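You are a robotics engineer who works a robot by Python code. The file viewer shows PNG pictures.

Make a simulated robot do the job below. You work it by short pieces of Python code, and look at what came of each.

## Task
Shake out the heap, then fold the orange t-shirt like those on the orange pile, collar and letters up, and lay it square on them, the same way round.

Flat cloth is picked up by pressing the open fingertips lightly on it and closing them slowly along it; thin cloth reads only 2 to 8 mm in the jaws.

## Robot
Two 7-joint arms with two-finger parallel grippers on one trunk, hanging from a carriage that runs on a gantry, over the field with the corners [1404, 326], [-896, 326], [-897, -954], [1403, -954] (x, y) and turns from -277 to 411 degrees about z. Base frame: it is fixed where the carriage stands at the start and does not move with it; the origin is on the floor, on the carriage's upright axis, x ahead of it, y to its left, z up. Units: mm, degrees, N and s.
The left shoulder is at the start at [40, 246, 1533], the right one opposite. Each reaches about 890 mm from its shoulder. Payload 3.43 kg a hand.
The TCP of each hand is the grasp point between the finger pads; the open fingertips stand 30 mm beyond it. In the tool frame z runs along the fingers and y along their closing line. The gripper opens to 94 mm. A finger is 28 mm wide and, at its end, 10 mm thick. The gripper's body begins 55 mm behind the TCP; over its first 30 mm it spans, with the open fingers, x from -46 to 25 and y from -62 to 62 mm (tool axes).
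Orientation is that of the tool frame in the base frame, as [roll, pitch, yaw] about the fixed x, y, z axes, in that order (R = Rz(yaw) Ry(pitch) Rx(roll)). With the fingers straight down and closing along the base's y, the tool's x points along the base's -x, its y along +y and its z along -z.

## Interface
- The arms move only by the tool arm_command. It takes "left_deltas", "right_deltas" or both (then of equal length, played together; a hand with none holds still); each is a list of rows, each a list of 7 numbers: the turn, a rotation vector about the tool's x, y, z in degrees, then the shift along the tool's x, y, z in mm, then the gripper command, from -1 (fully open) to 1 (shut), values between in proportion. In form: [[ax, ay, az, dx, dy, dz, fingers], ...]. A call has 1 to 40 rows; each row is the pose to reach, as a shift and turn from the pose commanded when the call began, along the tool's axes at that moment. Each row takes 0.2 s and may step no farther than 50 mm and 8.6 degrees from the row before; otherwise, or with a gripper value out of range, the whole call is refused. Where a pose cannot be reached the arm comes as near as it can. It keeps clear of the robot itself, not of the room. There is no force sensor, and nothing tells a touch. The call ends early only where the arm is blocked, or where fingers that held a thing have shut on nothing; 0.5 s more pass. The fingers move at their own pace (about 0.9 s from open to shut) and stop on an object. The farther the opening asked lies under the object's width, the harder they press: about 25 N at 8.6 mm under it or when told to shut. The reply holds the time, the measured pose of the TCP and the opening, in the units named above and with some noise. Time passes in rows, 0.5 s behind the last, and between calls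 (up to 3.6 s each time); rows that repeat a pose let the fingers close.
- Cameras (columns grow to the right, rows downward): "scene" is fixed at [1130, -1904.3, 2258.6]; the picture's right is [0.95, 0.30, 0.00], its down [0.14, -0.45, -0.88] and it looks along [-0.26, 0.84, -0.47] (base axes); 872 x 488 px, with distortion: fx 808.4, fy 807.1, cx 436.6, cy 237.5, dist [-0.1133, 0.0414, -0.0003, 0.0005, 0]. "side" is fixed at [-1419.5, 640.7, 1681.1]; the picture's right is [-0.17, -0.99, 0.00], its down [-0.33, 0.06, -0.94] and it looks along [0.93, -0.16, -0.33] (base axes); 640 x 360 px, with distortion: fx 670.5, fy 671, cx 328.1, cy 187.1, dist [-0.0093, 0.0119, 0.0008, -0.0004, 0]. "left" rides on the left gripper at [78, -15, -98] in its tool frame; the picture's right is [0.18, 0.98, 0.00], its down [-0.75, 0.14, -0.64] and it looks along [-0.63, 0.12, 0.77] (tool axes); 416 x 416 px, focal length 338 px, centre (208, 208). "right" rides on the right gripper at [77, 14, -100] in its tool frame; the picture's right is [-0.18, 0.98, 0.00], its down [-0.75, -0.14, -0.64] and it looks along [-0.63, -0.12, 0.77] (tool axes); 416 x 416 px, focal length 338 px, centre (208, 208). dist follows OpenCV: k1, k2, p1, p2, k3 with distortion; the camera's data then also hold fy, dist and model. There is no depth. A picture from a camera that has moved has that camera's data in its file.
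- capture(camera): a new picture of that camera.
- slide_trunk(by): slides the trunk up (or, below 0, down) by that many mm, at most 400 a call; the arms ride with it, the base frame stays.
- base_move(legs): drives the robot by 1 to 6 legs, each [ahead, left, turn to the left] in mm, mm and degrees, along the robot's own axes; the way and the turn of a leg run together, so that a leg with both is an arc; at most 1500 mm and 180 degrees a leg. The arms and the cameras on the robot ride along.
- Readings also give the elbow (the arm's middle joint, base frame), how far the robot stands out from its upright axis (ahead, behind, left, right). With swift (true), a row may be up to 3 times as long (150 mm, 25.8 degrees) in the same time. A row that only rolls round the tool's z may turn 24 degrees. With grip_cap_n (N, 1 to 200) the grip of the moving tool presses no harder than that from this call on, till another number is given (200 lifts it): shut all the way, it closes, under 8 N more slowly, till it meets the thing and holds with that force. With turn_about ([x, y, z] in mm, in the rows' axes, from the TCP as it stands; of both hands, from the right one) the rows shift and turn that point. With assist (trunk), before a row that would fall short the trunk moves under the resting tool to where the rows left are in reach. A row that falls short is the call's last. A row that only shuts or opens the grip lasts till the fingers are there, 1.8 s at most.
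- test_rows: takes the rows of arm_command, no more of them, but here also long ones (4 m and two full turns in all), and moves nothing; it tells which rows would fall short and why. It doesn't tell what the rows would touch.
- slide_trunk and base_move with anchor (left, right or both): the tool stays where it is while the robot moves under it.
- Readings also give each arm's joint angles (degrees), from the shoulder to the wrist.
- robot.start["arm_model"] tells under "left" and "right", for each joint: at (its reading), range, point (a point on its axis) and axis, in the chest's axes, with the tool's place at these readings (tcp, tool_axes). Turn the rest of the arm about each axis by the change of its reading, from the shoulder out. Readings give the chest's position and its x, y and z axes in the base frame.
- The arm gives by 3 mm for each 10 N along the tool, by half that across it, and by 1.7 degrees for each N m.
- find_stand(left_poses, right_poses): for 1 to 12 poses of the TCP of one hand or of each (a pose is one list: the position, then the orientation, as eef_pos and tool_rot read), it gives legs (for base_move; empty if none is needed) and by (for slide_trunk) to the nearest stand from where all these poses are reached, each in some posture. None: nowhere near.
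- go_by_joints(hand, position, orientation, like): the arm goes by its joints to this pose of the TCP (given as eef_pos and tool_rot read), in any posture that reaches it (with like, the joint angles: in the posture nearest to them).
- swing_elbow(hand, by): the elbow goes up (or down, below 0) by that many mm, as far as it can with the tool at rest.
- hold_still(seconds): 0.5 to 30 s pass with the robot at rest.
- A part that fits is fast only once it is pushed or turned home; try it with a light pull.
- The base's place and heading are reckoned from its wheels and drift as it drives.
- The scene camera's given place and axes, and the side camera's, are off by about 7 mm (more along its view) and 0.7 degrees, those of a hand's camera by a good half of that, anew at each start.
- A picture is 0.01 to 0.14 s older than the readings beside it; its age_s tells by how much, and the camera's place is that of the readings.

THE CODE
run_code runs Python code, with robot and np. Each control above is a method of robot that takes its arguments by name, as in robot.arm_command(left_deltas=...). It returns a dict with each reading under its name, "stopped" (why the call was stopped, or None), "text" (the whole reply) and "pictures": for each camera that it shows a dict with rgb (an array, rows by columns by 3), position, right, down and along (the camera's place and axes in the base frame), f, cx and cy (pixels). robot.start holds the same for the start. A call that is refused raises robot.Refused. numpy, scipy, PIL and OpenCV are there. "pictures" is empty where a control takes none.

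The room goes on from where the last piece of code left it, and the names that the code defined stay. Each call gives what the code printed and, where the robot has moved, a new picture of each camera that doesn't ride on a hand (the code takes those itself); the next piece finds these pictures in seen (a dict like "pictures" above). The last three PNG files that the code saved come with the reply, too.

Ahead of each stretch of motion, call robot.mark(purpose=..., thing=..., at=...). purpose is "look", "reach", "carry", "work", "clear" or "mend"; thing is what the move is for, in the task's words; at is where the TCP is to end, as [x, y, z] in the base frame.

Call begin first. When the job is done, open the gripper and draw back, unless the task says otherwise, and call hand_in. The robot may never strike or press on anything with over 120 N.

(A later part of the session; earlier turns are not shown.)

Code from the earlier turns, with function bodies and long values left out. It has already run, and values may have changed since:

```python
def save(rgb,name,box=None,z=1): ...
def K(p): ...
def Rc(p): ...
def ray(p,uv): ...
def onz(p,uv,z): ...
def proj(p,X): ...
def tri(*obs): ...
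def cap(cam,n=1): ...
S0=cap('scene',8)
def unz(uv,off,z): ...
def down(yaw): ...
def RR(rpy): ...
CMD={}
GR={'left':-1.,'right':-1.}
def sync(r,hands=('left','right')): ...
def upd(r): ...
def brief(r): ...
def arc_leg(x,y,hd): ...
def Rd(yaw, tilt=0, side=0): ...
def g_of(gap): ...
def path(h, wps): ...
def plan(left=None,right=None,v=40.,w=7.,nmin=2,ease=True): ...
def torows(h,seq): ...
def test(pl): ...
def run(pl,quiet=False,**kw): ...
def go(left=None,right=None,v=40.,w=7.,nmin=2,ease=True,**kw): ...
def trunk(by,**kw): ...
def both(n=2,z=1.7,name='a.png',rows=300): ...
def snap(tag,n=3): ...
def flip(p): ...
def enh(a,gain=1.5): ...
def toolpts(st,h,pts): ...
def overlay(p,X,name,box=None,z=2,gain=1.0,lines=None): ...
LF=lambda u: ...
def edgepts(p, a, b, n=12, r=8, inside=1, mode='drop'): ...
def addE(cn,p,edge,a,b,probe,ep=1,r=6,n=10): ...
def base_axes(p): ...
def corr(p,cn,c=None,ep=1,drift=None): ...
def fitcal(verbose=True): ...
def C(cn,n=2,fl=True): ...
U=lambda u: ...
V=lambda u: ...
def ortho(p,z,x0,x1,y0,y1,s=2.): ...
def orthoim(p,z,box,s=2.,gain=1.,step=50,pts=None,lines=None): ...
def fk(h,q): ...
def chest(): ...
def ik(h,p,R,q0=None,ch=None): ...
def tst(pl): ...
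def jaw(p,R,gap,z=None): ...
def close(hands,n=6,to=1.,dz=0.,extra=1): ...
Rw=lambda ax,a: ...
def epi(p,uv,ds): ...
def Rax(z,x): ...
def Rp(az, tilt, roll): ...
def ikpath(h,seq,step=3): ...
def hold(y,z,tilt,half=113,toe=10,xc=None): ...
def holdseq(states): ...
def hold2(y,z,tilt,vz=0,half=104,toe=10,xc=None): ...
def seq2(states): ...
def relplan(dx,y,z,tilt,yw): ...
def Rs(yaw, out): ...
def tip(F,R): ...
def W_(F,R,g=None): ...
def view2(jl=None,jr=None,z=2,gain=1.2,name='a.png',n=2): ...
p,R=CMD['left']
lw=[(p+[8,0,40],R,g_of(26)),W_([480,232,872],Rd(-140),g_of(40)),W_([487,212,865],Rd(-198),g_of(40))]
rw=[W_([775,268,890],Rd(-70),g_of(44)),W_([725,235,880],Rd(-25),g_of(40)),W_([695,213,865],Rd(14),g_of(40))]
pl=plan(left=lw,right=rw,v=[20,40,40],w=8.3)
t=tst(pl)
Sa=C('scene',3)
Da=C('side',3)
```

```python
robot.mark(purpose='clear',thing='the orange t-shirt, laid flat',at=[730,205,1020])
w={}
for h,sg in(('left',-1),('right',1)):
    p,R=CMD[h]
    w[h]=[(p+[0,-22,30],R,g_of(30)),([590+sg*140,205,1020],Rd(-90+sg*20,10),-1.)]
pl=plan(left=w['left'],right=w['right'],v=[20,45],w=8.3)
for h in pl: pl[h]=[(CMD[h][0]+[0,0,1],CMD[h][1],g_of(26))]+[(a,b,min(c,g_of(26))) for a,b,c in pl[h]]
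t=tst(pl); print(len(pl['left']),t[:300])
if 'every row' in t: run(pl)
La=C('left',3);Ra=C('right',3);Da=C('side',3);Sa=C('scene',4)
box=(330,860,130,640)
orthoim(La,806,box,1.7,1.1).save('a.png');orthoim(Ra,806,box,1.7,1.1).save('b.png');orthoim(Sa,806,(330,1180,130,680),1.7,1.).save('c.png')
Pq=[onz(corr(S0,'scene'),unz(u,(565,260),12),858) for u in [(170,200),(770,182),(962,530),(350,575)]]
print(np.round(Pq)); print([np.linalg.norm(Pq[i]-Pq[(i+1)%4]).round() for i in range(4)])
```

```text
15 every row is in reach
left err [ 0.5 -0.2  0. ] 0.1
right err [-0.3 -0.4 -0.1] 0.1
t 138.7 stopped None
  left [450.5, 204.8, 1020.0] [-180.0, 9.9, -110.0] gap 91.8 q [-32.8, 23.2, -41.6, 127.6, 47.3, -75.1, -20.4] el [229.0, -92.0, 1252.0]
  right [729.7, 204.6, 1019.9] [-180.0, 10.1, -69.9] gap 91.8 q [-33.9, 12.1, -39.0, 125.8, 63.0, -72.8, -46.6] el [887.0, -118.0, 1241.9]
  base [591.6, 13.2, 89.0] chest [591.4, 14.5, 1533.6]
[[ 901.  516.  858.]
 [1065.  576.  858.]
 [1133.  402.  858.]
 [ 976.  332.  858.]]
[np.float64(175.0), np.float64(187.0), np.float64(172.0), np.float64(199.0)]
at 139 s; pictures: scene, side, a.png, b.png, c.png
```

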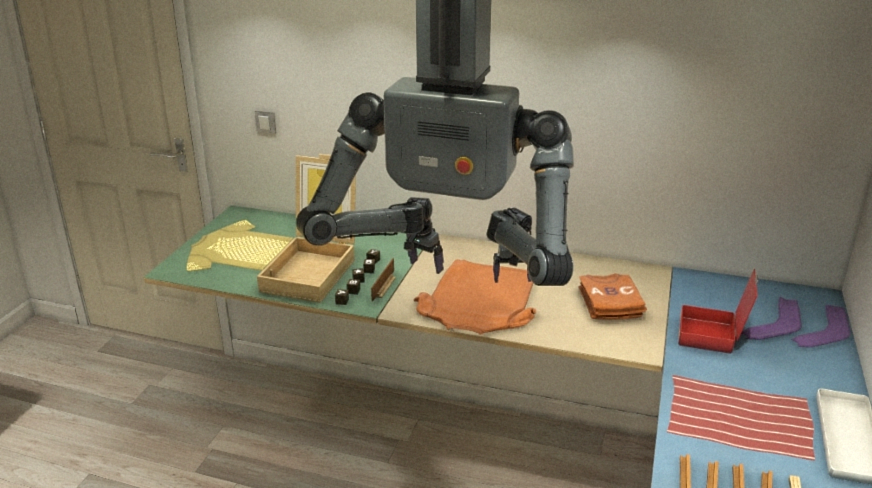

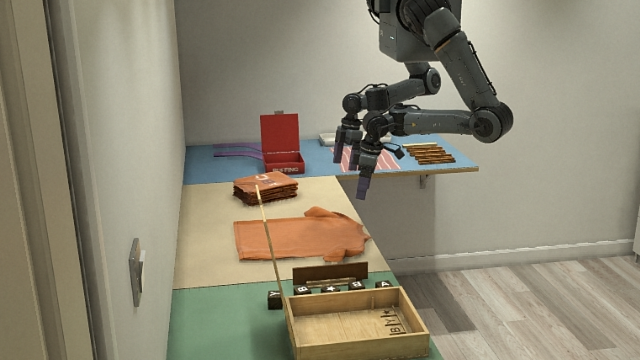

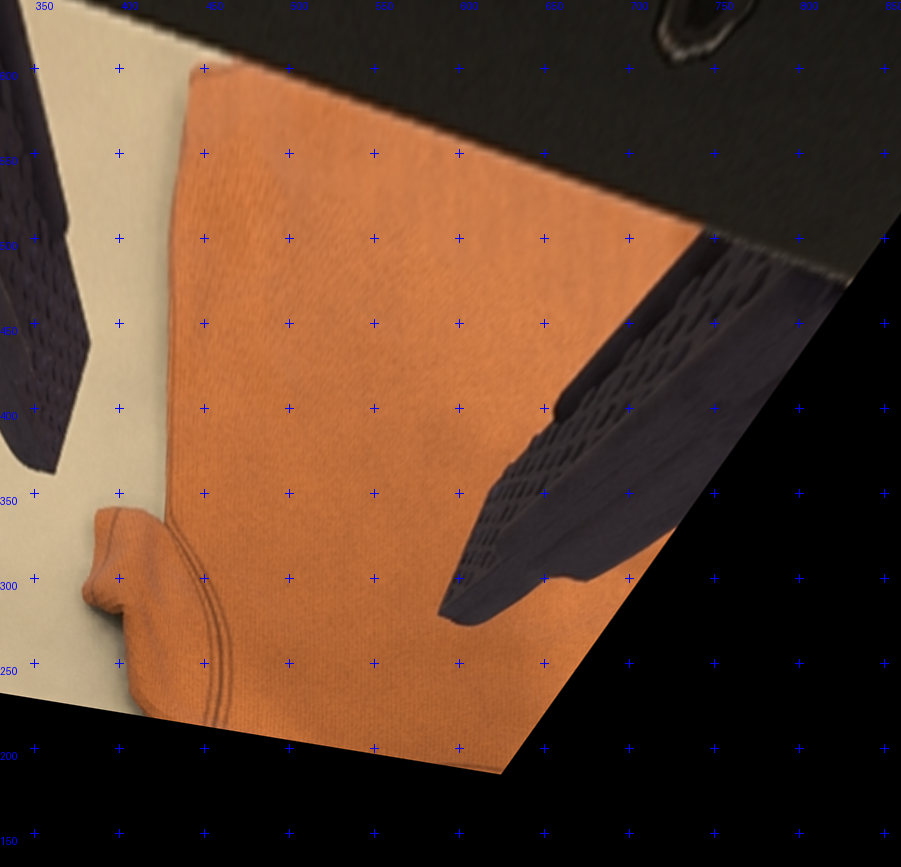

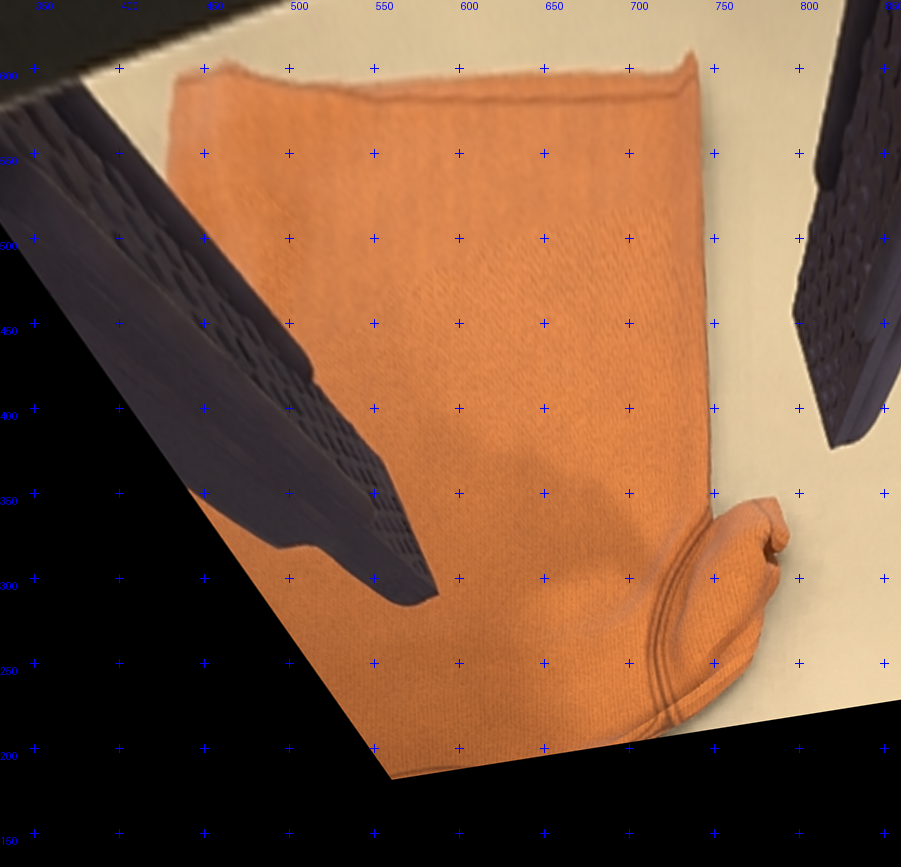

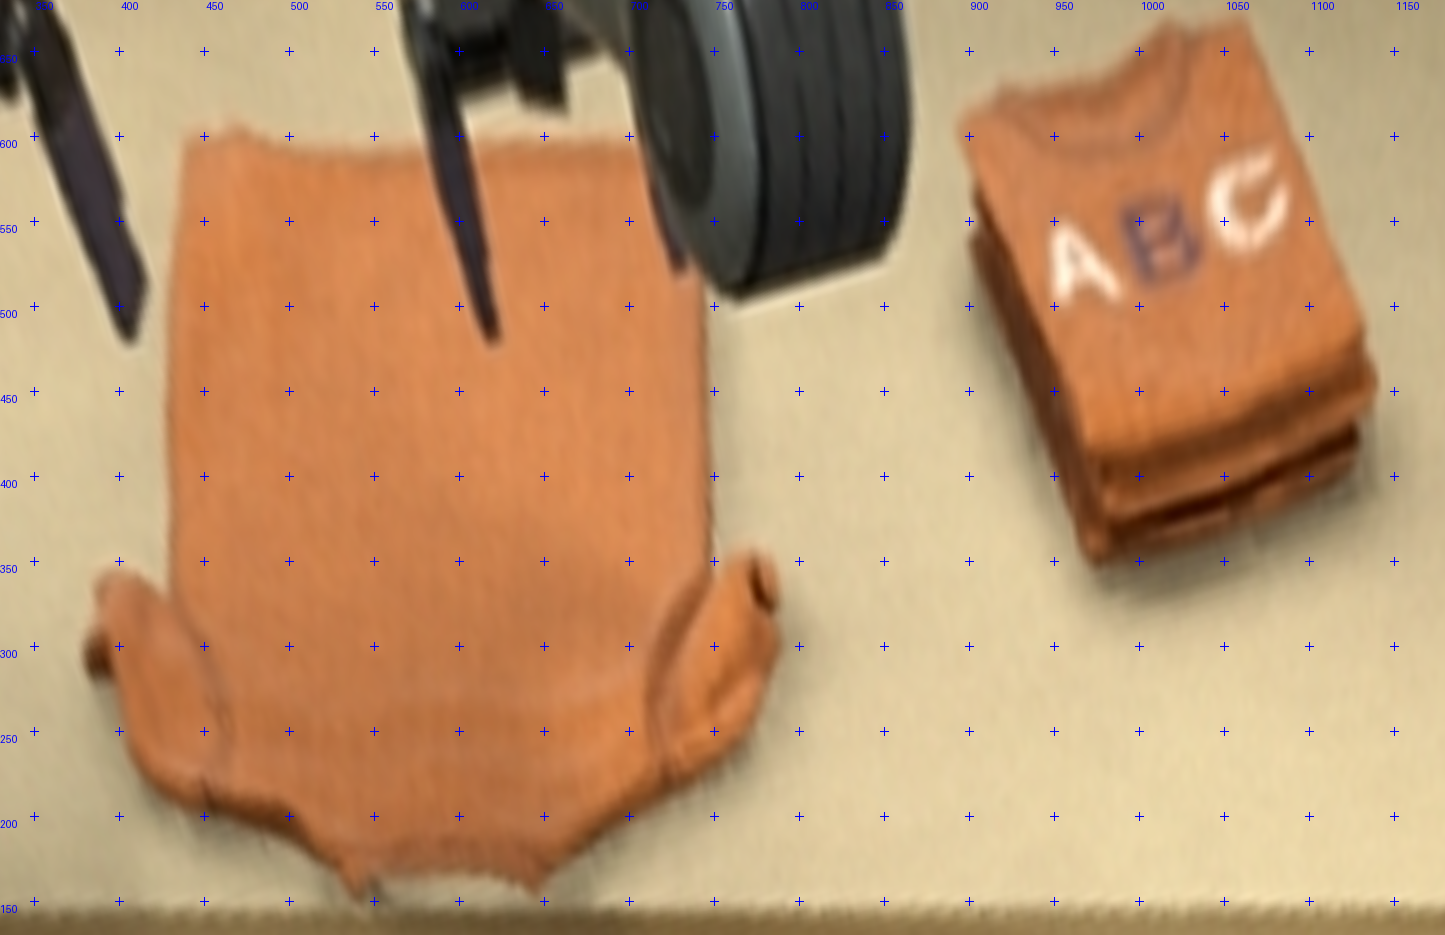

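```python
cR=chest()[1]
poses=[('left',[735,572,805],Rs(-90,0)),('left',[680,572,860],Rs(-90,10)),('left',[632,572,820],Rs(-90,25)),
       ('right',[785,320,805],Rs(-90,0)),('right',[677,320,890],Rs(-90,0)),('right',[572,320,820],Rs(-90,0)),
       ('right',[665,200,808],Rd(0)),('right',[665,390,990],Rd(0)),('right',[665,585,820],Rw('x',-20)*Rd(0))]
for by,bz in[(150,1400),(200,1450),(230,1480)]:
    print(by,bz)
    for h,F,R in poses:
        q,e,el=ik(h,tip(F,R),R,q0=[10,15,-40,80,0,-60,0],ch=(np.array([591,by,bz]),cR)); print('  ',h,F,q,e,el)
```

```text
150 1400
   left [735, 572, 805] [ 25. -18. -42.  49. -21. -78.  67.] 0.2 [ 474.  347. 1124.]
   left [680, 572, 860] [  8. -14. -29.  79.  -2. -89.  34.] 0.1 [ 446.  267. 1083.]
   left [632, 572, 820] [  7. -12.  -5.  75. -54. -73.  61.] 0.0 [ 420.  262. 1075.]
   right [785, 320, 805] [-40.  13. -19. 120.  13. -78.   9.] 0.0 [ 901.   -6. 1126.]
   right [677, 320, 890] [-15.  28. -56. 129.  17. -97.  43.] 0.0 [ 974.  118. 1096.]
   right [572, 320, 820] [ -4.  14. -71. 106.  26. -91.  44.] 0.0 [ 894.  169. 1065.]
   right [665, 200, 808] [ -3.  37. -84. 119.  -8. -82.   2.] 0.0 [1016.  172. 1111.]
   right [665, 390, 990] [ -14.   12.  -40.  136.   -0. -114.  -50.] 10.1 [ 889.  125. 1069.]
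   right [665, 585, 820] [  19.  -12.   -8.   62.  -19. -103.  -58.] 0.0 [ 766.  323. 1097.]
200 1450
   left [735, 572, 805] [ 20. -16. -49.  48. -17. -73.  68.] 0.2 [ 466.  373. 1159.]
   left [680, 572, 860] [  2. -12. -33.  80.   4. -82.  31.] 0.0 [ 432.  280. 1123.]
   left [632, 572, 820] [ -3. -12.  -8.  78. -37. -68.  45.] 0.0 [ 418.  259. 1118.]
   right [785, 320, 805] [-44.  16. -21. 113.   9. -67.  17.] 0.0 [ 916.   27. 1192.]
   right [677, 320, 890] [-14.  33. -68. 123.  25. -87.  46.] 0.0 [ 999.  173. 1157.]
   right [572, 320, 820] [ -9.  13. -75.  98.  38. -81.  36.] 0.0 [ 886.  189. 1116.]
   right [665, 200, 808] [   4.   34. -103.  109.   12.  -75.   -2.] 0.0 [1001.  246. 1152.]
   right [665, 390, 990] [ -19.   19.  -45.  134.   -2. -107.  -41.] 0.2 [ 925.  149. 1133.]
   right [665, 585, 820] [ 13. -10.  -9.  62. -30. -97. -48.] 0.0 [ 776.  341. 1132.]
230 1480
   left [735, 572, 805] [ 19. -16. -53.  45. -15. -68.  69.] 0.2 [ 466.  391. 1184.]
   left [680, 572, 860] [ -2. -11. -35.  78.  10. -77.  27.] 0.0 [ 430.  288. 1151.]
   left [632, 572, 820] [ -7. -11. -10.  77. -30. -65.  37.] 0.0 [ 418.  265. 1148.]
   right [785, 320, 805] [-44.  18. -23. 108.   8. -61.  21.] 0.0 [ 929.   56. 1227.]
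   right [677, 320, 890] [-14.  33. -74. 118.  36. -81.  40.] 0.0 [ 997.  198. 1187.]
   right [572, 320, 820] [-16.  10. -71.  92.  46. -73.  26.] 0.0 [ 865.  180. 1152.]
   right [665, 200, 808] [   0.   31. -105.  102.   22.  -70.   -9.] 0.0 [ 987.  255. 1174.]
   right [665, 390, 990] [ -22.   23.  -47.  132.   -7. -101.  -33.] 0.0 [ 946.  165. 1173.]
   right [665, 585, 820] [ 10.  -8. -12.  61. -34. -93. -43.] 0.0 [ 786.  356. 1156.]
at 139 s; pictures: none, as the robot has not moved
```

```python
def base(x,y,hd,**kw):
    r=robot.base_move(legs=[arc_leg(x,y,hd)],**kw); upd(r); sync(r); brief(r); 
    if r['stopped']: print(r['text'])
    return r
robot.mark(purpose='reach',thing='the right side of the orange t-shirt',at=[785,320,950])
base(600,205,78)
La=C('left',3);Ra=C('right',3);Sa=C('scene',3);Da=C('side',3)
trunk(-70)
Lb=C('left',3);Rb=C('right',3)
box=(400,1000,250,700)
a=orthoim(La,806,box,1.5,1.1);b=orthoim(Ra,806,box,1.5,1.1);save(np.hstack([np.array(a),np.array(b)]),'a.png')
save(np.clip(np.hstack([La['rgb'][116:],Ra['rgb'][116:]])*1.1,0,255),'b.png',None,2)
```

```text
t 140.4 stopped None
  left [496.9, 421.0, 1020.0] [179.9, 9.9, -121.0] gap 91.8 q [-32.7, 23.2, -41.6, 127.6, 47.2, -75.1, -20.4] el [223.0, 171.0, 1252.0]
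  right [771.3, 368.0, 1019.9] [180.0, 10.1, -80.6] gap 91.8 q [-33.7, 12.3, -39.2, 125.8, 63.3, -72.8, -46.7] el [866.0, 22.0, 1241.0]
  base [598.5, 204.7, 78.3] chest [599.4, 207.2, 1533.6]
t 141.8 stopped None
  left [496.7, 420.7, 949.9] [179.9, 9.9, -121.0] gap 91.8 q [-33.0, 23.0, -41.3, 127.6, 47.0, -75.0, -20.5] el [224.0, 170.0, 1183.0]
  right [771.2, 367.7, 950.1] [180.0, 10.1, -80.6] gap 91.8 q [-33.8, 12.3, -39.2, 125.8, 63.0, -72.8, -46.4] el [866.0, 22.0, 1172.0]
  base [598.5, 205.2, 78.3] chest [599.4, 207.3, 1463.8]
at 142 s; pictures: scene, side, a.png, b.png
```

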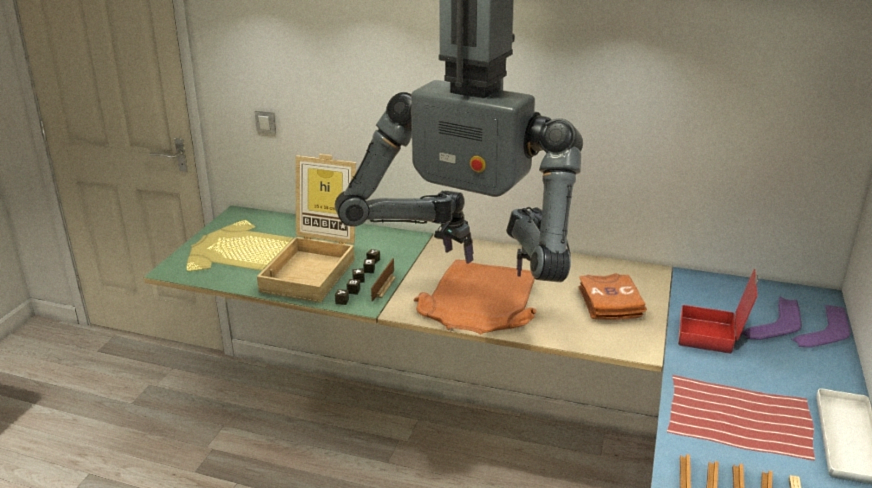

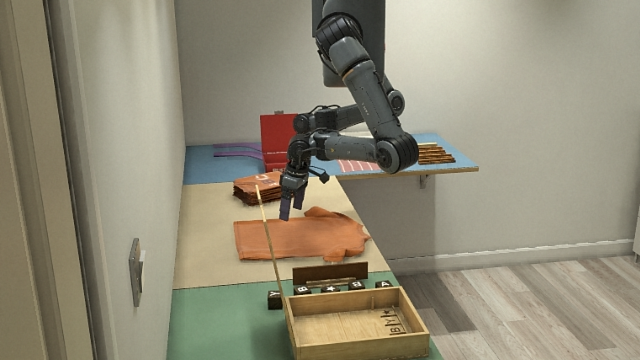

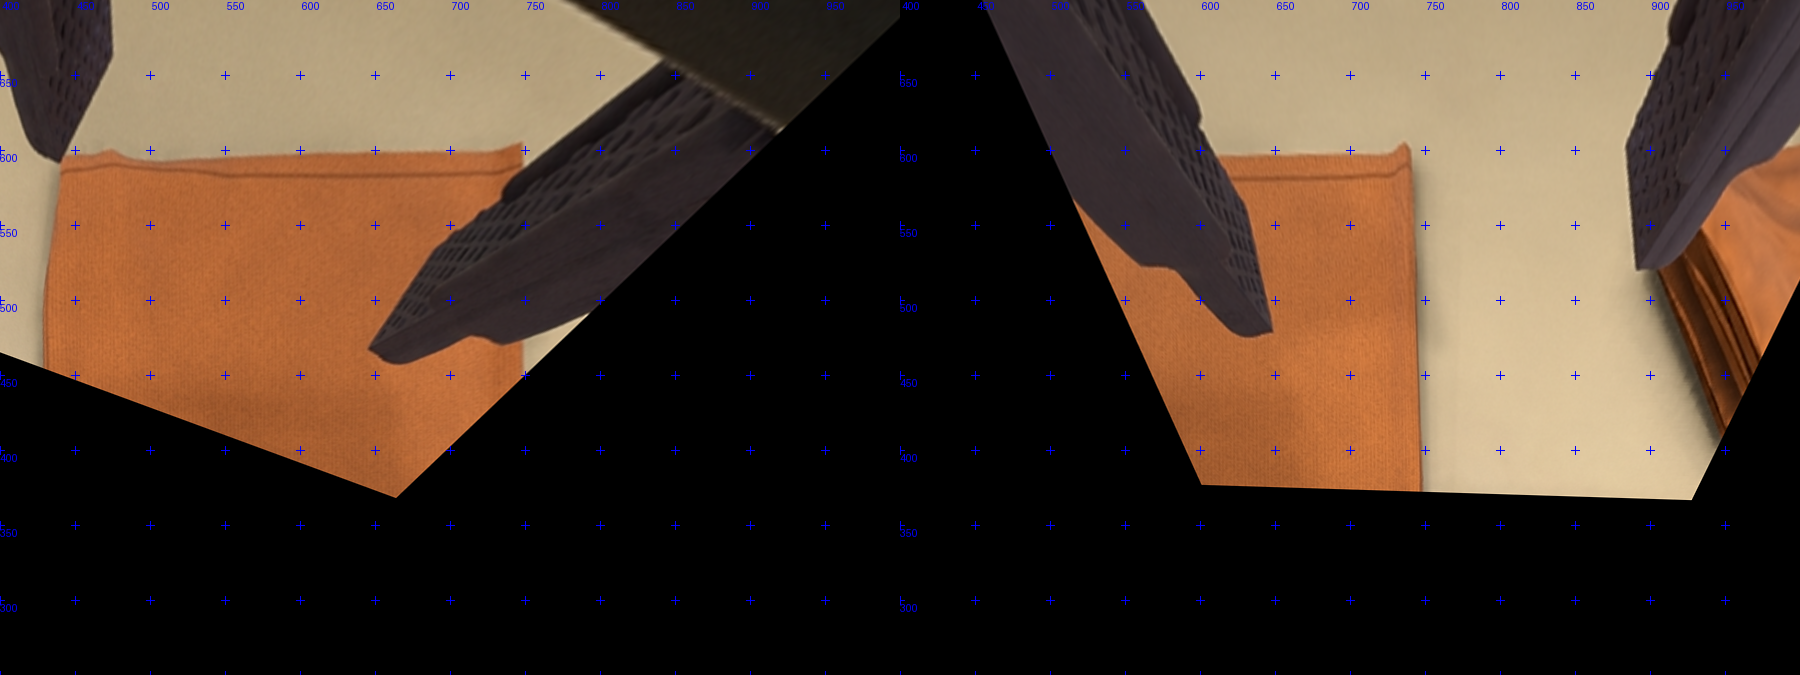

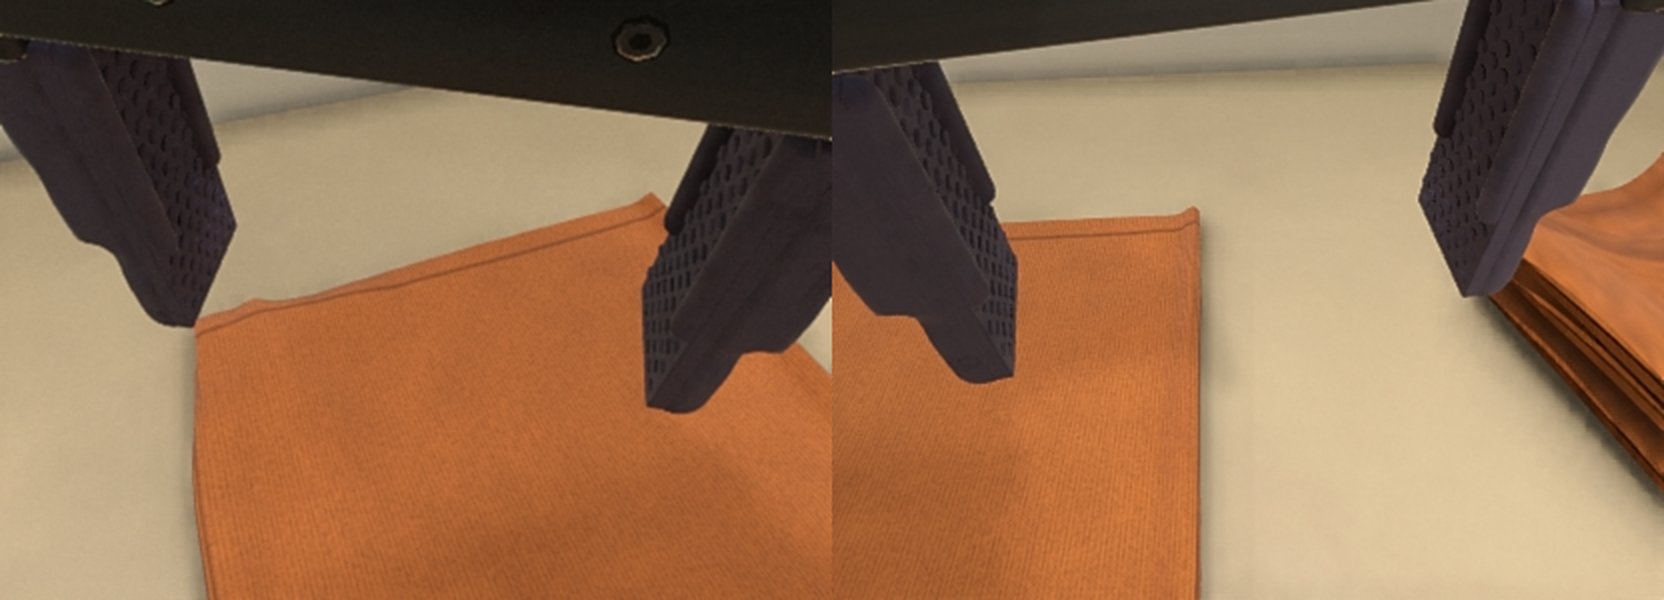

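```python
RL0=Rd(-90,8)
lw=[W_([650,530,900],Rd(-100,10),g_of(50)),W_([734,552,862],RL0,g_of(38))]
rw=[W_([790,345,895],Rd(-88,5),g_of(60)),W_([787,312,872],Rd(-85,0),g_of(48))]
pl=plan(left=lw,right=rw); t=tst(pl); print(t[:300])
full=plan(left=lw+[W_([734,552,805],RL0),W_([718,552,805],RL0),W_([680,552,845],Rs(-90,12)),W_([642,552,823],Rs(-90,28))],
          right=rw+[W_([785,312,806],Rd(-85)),W_([770,312,806],Rd(-85)),W_([677,312,885],Rd(-88)),W_([580,312,822],Rs(-90,5))])
t2=tst(full); print(t2[:400])
if 'every row' in t and 'every row' in t2:
    robot.mark(purpose='reach',thing='the right side and cuff of the orange t-shirt',at=[785,312,836])
    run(pl)
    Lb,Rb=view2([jaw(tip([734,552,806],RL0),RL0,38)],[jaw([783,312,840],Rd(-85),48)],z=2)
    overlay(Rb,None,'b.png',(120,190,300,416),5,1.15)
```

```text
every row is in reach
every row is in reach
left err [-0.1  0.2  0.3] 0.2
right err [0.  0.3 0. ] 0.2
t 144.6 stopped None
  left [733.9, 548.0, 892.0] [179.9, 7.8, -90.0] gap 37.5 q [6.5, -7.2, -54.1, 76.3, 40.9, -80.7, 25.8] el [445.0, 339.0, 1135.0]
  right [787.0, 312.3, 902.0] [-179.8, 0.0, -84.9] gap 49.6 q [-39.6, 8.8, -31.9, 119.5, 57.9, -73.6, -43.5] el [843.0, -2.0, 1186.0]
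  base [598.5, 205.2, 78.3] chest [599.4, 207.6, 1463.3]
at 145 s; pictures: scene, side, a.png, b.png
```

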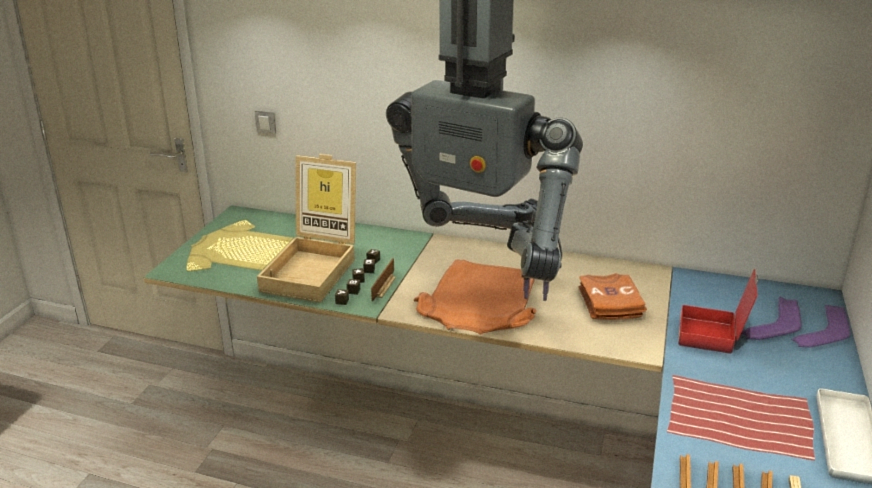

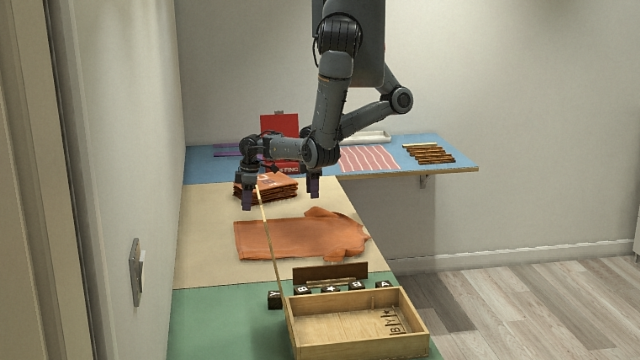

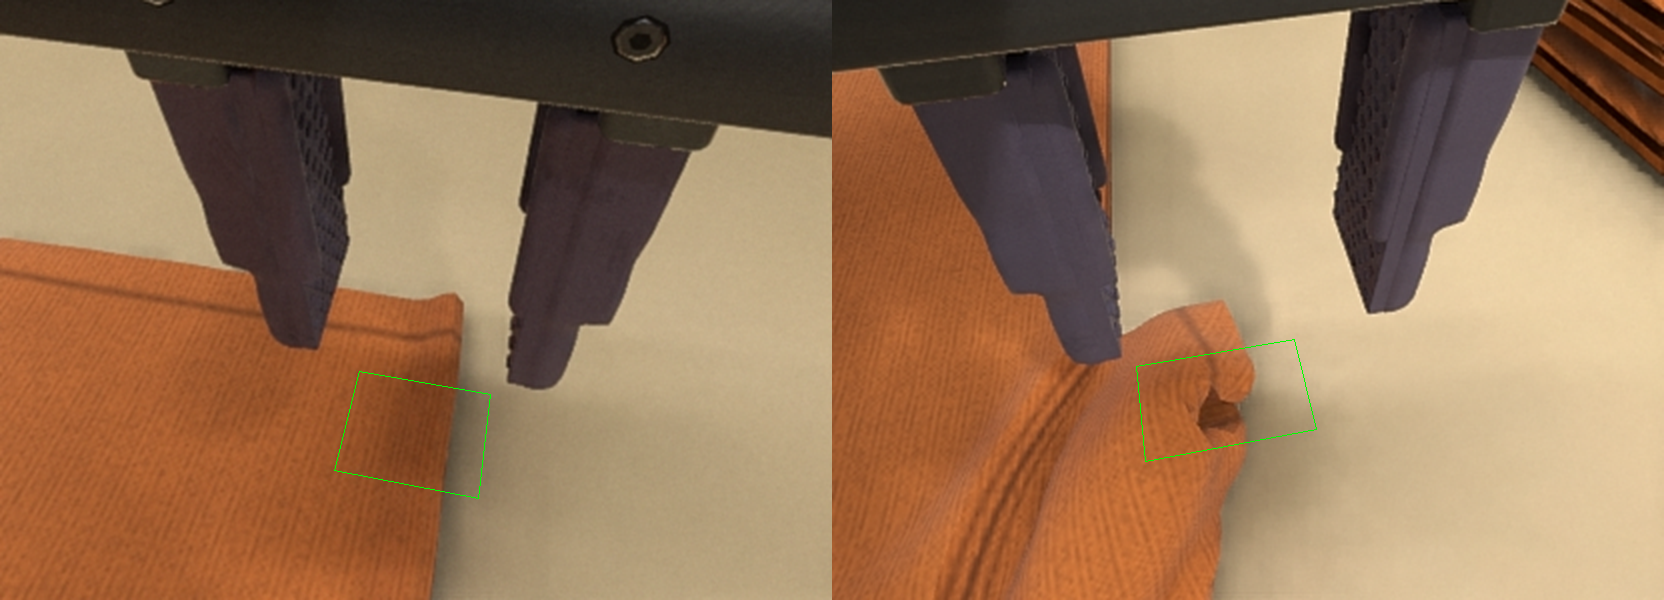

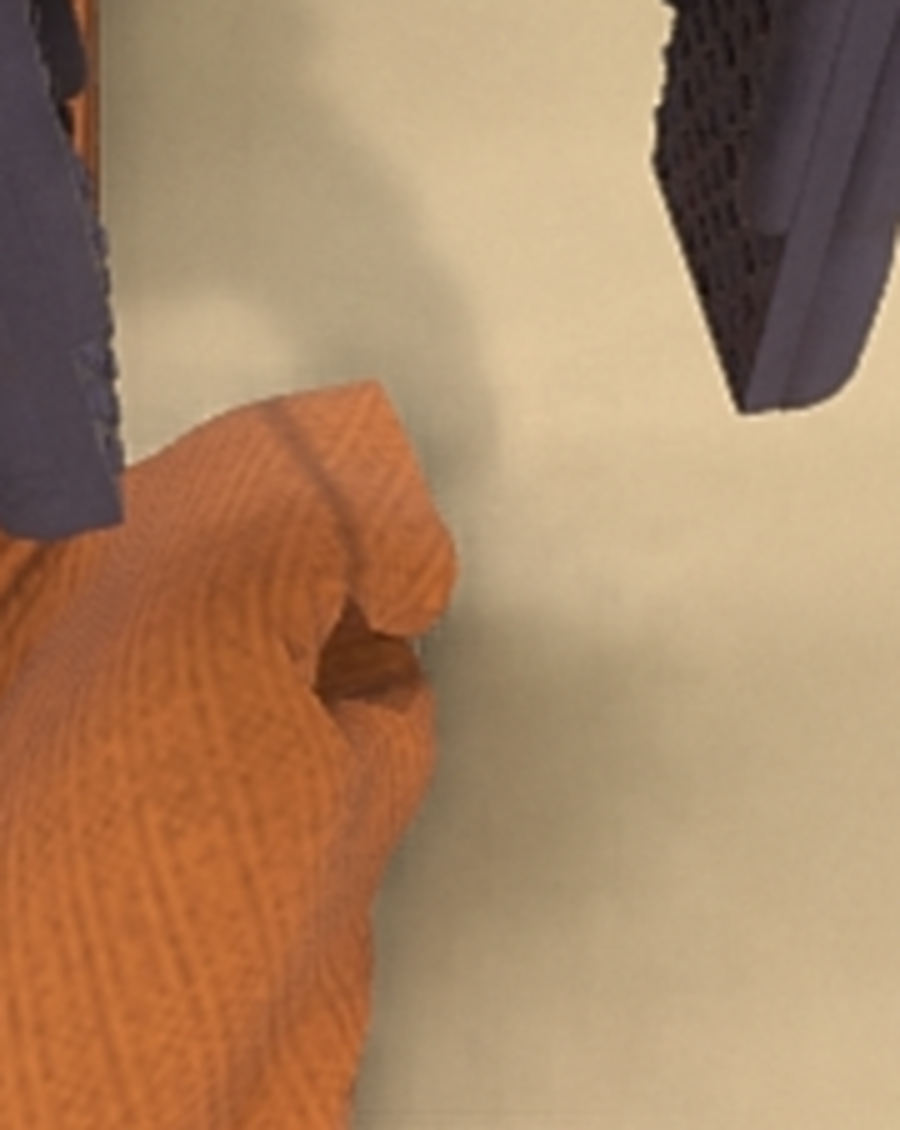

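```python
def closeshift(spec,n=5):
    # spec: hand -> shift vector of the TCP over the closing
    pl={}
    for h,dv in spec.items():
        p,R=CMD[h]; g0=GR[h]; dv=np.array(dv,float)
        pl[h]=[(p+dv*(i+1)/n,R,g0+(1-g0)*(i+1)/n) for i in range(n)]
        pl[h].append(pl[h][-1])
    return run(pl)
go(left=[W_([734,556,806],RL0)],right=[W_([784,324,806],Rd(-80),g_of(44))],v=22)
Lb,Rb=view2(n=1,name='b.png')
closeshift({'left':[-14,0,0],'right':[-8,-1,0]})
Lb,Rb=view2(n=1)
```

```text
left err [0.6 1.  0.1] 0.2
right err [ 0.   0.2 -0.4] 0.1
t 146.5 stopped None
  left [734.6, 552.8, 835.8] [179.9, 7.8, -90.0] gap 37.5 q [6.7, -8.7, -49.2, 65.7, 24.3, -71.5, 38.3] el [452.0, 340.0, 1137.0]
  right [784.0, 324.2, 835.6] [179.9, -0.1, -80.0] gap 43.7 q [-40.0, -2.8, -18.6, 107.0, 34.6, -65.1, -41.2] el [783.0, 11.0, 1185.0]
  base [598.5, 205.2, 78.3] chest [599.4, 207.6, 1463.2]
left err [0.7 0.7 0.4] 0.2
right err [ 0.5  0.4 -0.1] 0.1
t 147.9 stopped None
  left [720.7, 552.5, 836.1] [179.9, 7.8, -90.0] gap 2.2 q [5.4, -6.8, -48.7, 68.7, 24.3, -72.0, 37.5] el [440.0, 335.0, 1133.0]
  right [776.5, 323.4, 835.9] [179.9, -0.1, -80.0] gap 4.3 q [-39.8, -2.4, -20.3, 106.7, 36.4, -64.9, -41.2] el [784.0, 11.0, 1185.0]
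  base [598.5, 205.2, 78.3] chest [599.5, 207.6, 1463.2]
at 148 s; pictures: scene, side, b.png, a.png
```

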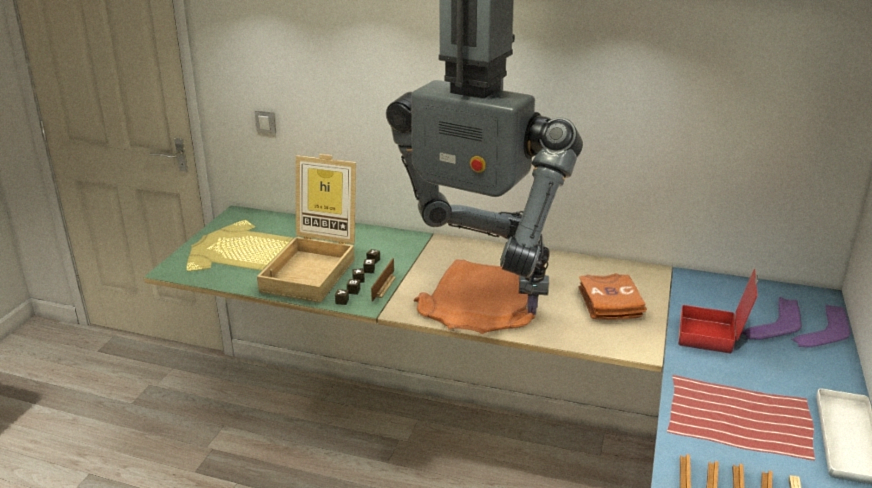

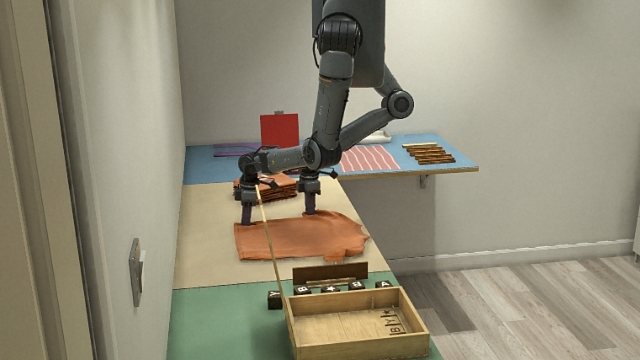

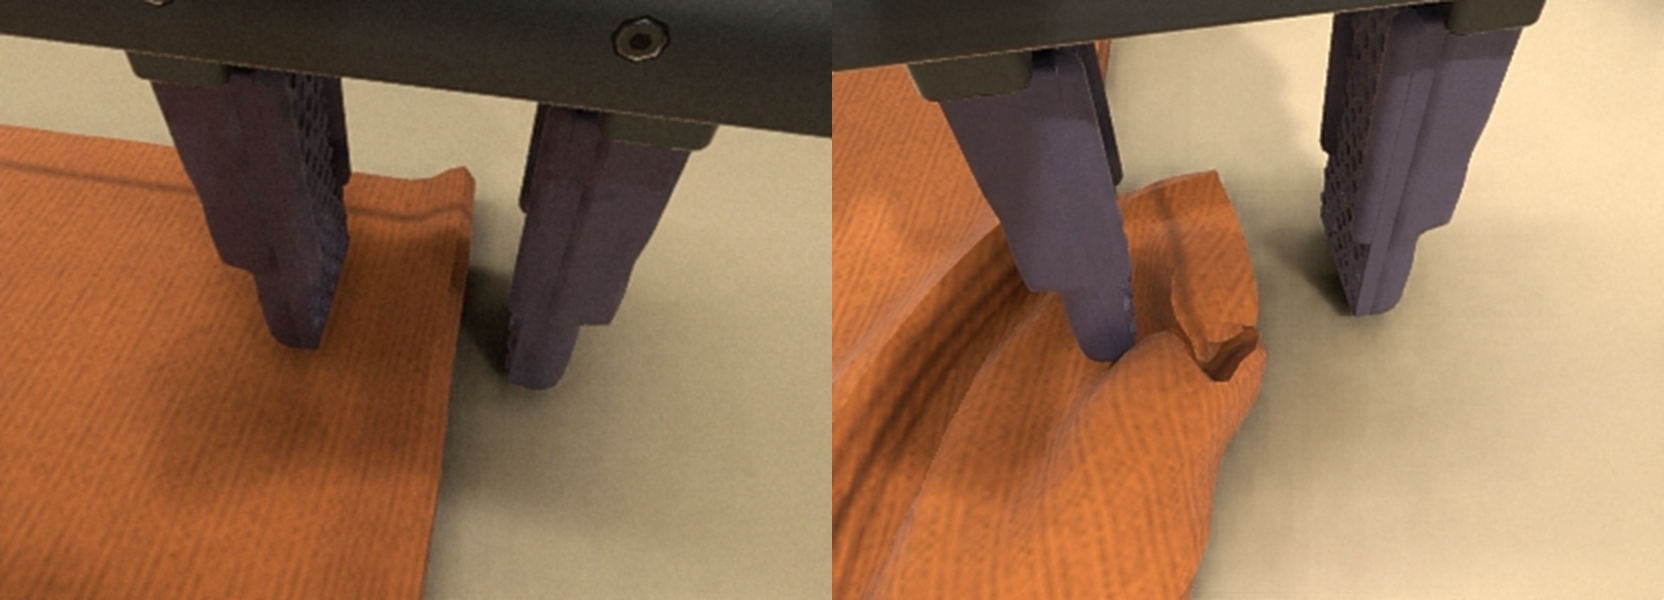

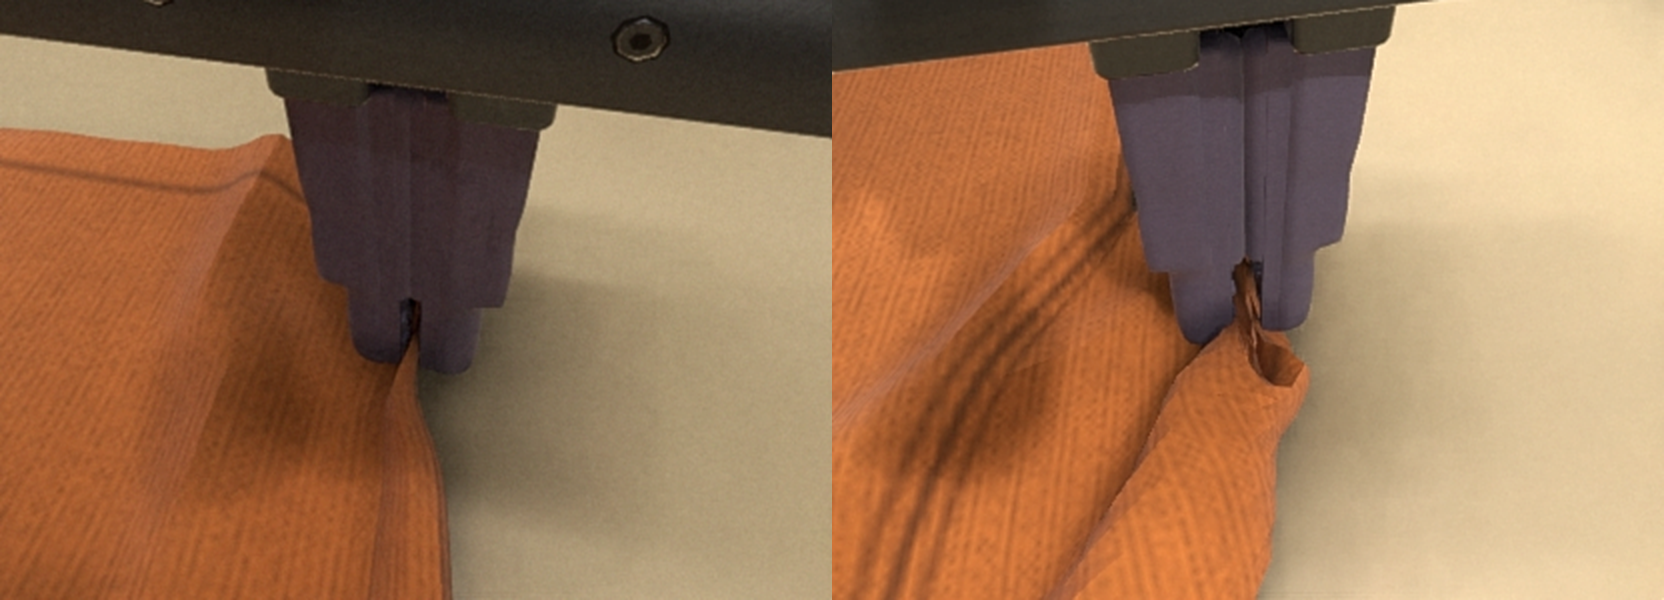

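```python
robot.mark(purpose='work',thing='fold the right side of the orange t-shirt in',at=[585,324,852])
lw=[W_([712,556,830],Rw('y',-3)*RL0),W_([682,556,850],Rw('y',-10)*RL0),W_([660,556,846],Rw('y',-17)*RL0)]
rw=[W_([755,324,848],Rd(-82)),W_([690,324,888],Rd(-86)),W_([645,324,880],Rd(-90))]
pl=plan(left=lw,right=rw,v=22); t=tst(pl); print(t[:200])
if 'every row' in t:
    run(pl)
    Lb,Rb=view2(n=1)
    Sa=C('scene',3);Da=C('side',3)
    overlay(Sa,None,'b.png',(400,250,555,340),8,1.0);overlay(Da,None,'c.png',(215,180,385,275),7,1.05)
```

```text
every row is in reach
left err [-0.5  0.7 -0.1] 0.3
right err [ 8.9 -2.8 -5.5] 1.6
t 151.8 stopped None
  left [650.8, 552.5, 874.3] [-162.8, 7.4, -87.8] gap 2.2 q [-15.5, -7.4, -20.0, 94.5, 2.7, -67.1, 26.6] el [408.0, 227.0, 1133.0]
  right [653.9, 321.2, 904.5] [-178.5, -0.6, -90.1] gap 3.1 q [-6.3, 24.0, -76.3, 112.0, 28.5, -88.6, 37.3] el [951.0, 146.0, 1143.0]
  base [598.6, 205.2, 78.3] chest [600.6, 207.2, 1463.6]
at 152 s; pictures: scene, side, a.png, b.png, c.png
```

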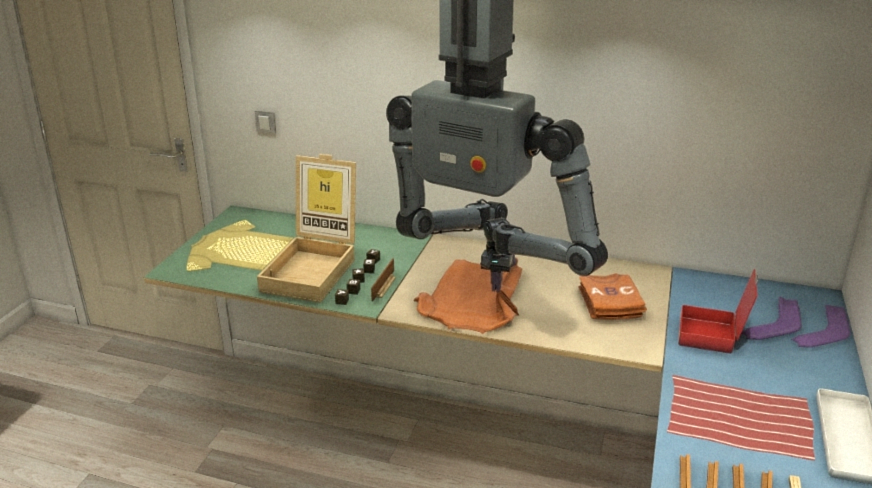

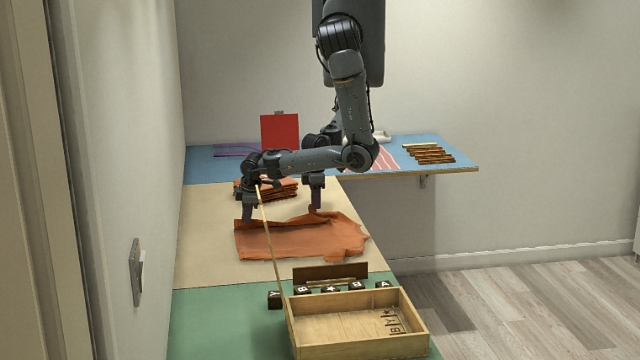

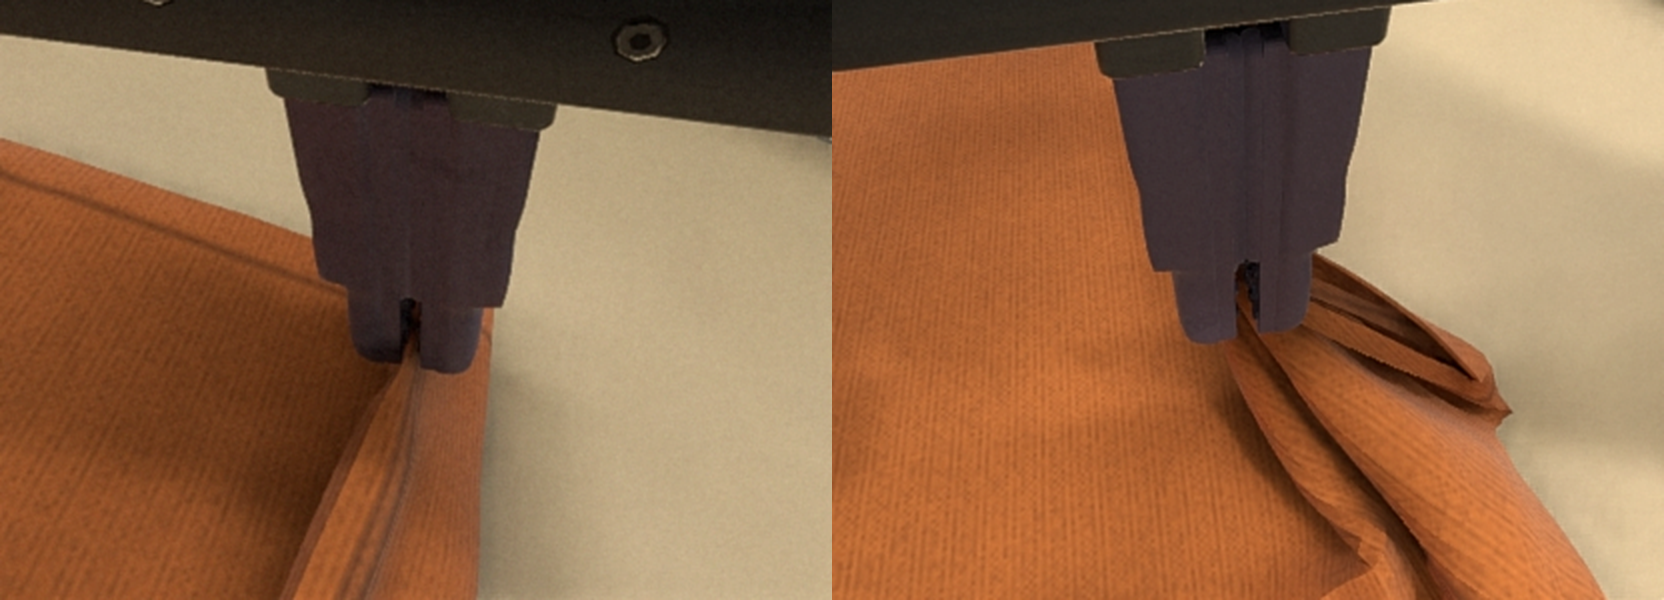

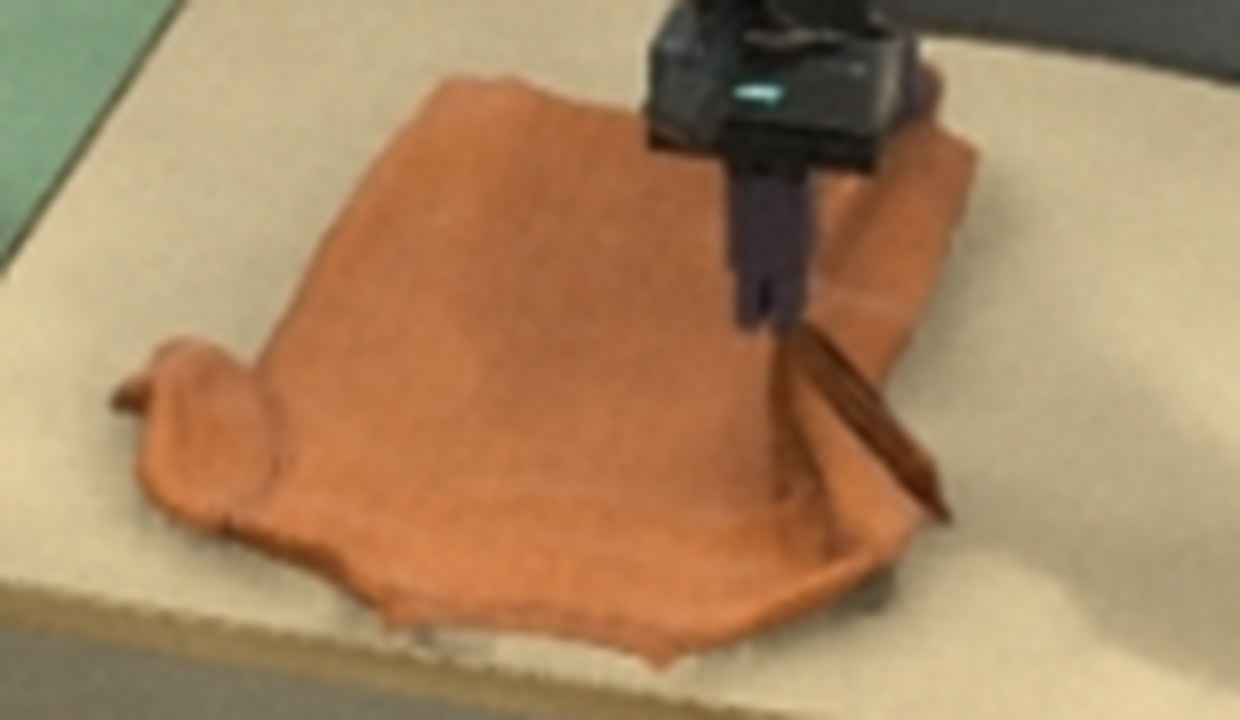

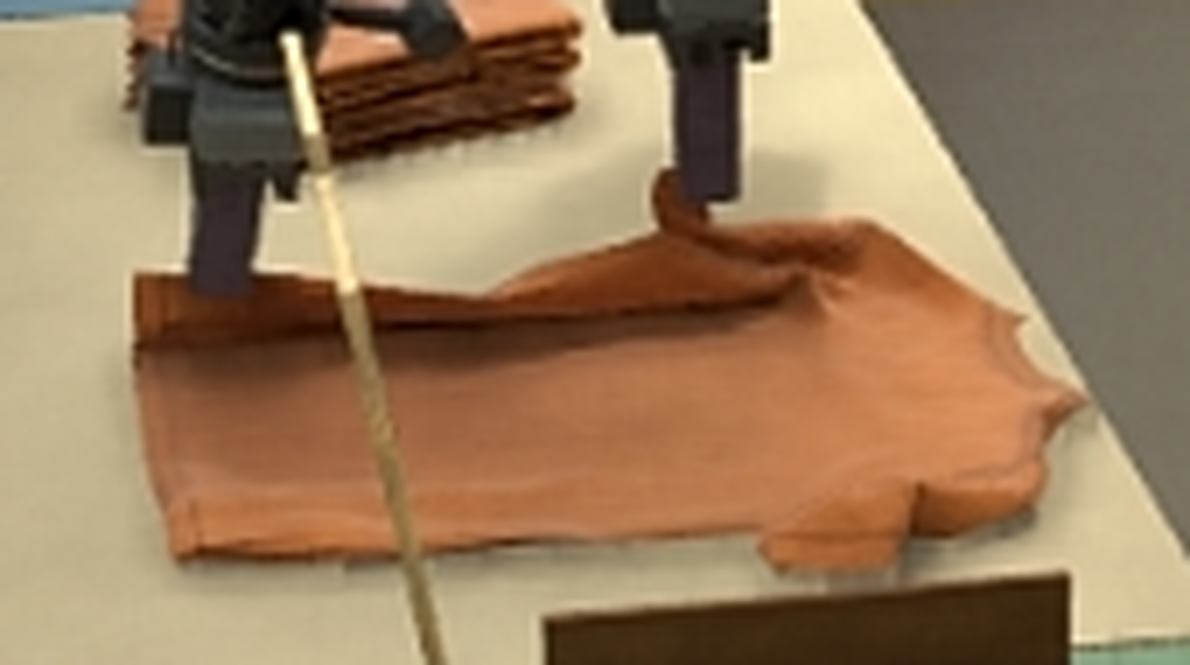

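```python
lw=[W_([642,556,838],Rw('y',-23)*RL0),W_([630,556,826],Rw('y',-27)*RL0)]
rw=[W_([605,326,862],Rd(-112)),W_([580,328,830],Rd(-130))]
pl=plan(left=lw,right=rw,v=18,w=7); t=tst(pl); print(t[:200])
if 'every row' in t:
    run(pl)
    Lb,Rb=view2(n=1)
    Sa=C('scene',3);Da=C('side',3)
    overlay(Sa,None,'b.png',(400,250,555,340),8,1.0,lines=[[[677,170,810],[677,600,810]]]);overlay(Da,None,'c.png',(215,180,385,275),7,1.05)
```

```text
every row is in reach
left err [ 0.5  0.4 -0.2] 0.2
right err [ 9.1 -1.9 -3.2] 1.4
t 154.3 stopped None
  left [617.0, 552.2, 852.3] [-152.7, 7.0, -86.4] gap 2.2 q [-17.3, -6.3, -4.9, 92.1, -30.6, -56.5, 44.1] el [391.0, 221.0, 1133.0]
  right [589.1, 326.1, 856.8] [-178.7, 0.3, -130.4] gap 3.1 q [-8.5, 9.6, -77.1, 93.7, 44.2, -81.3, 62.0] el [865.0, 148.0, 1128.0]
  base [598.6, 205.2, 78.3] chest [600.9, 207.2, 1464.0]
at 154 s; pictures: scene, side, a.png, b.png, c.png
```

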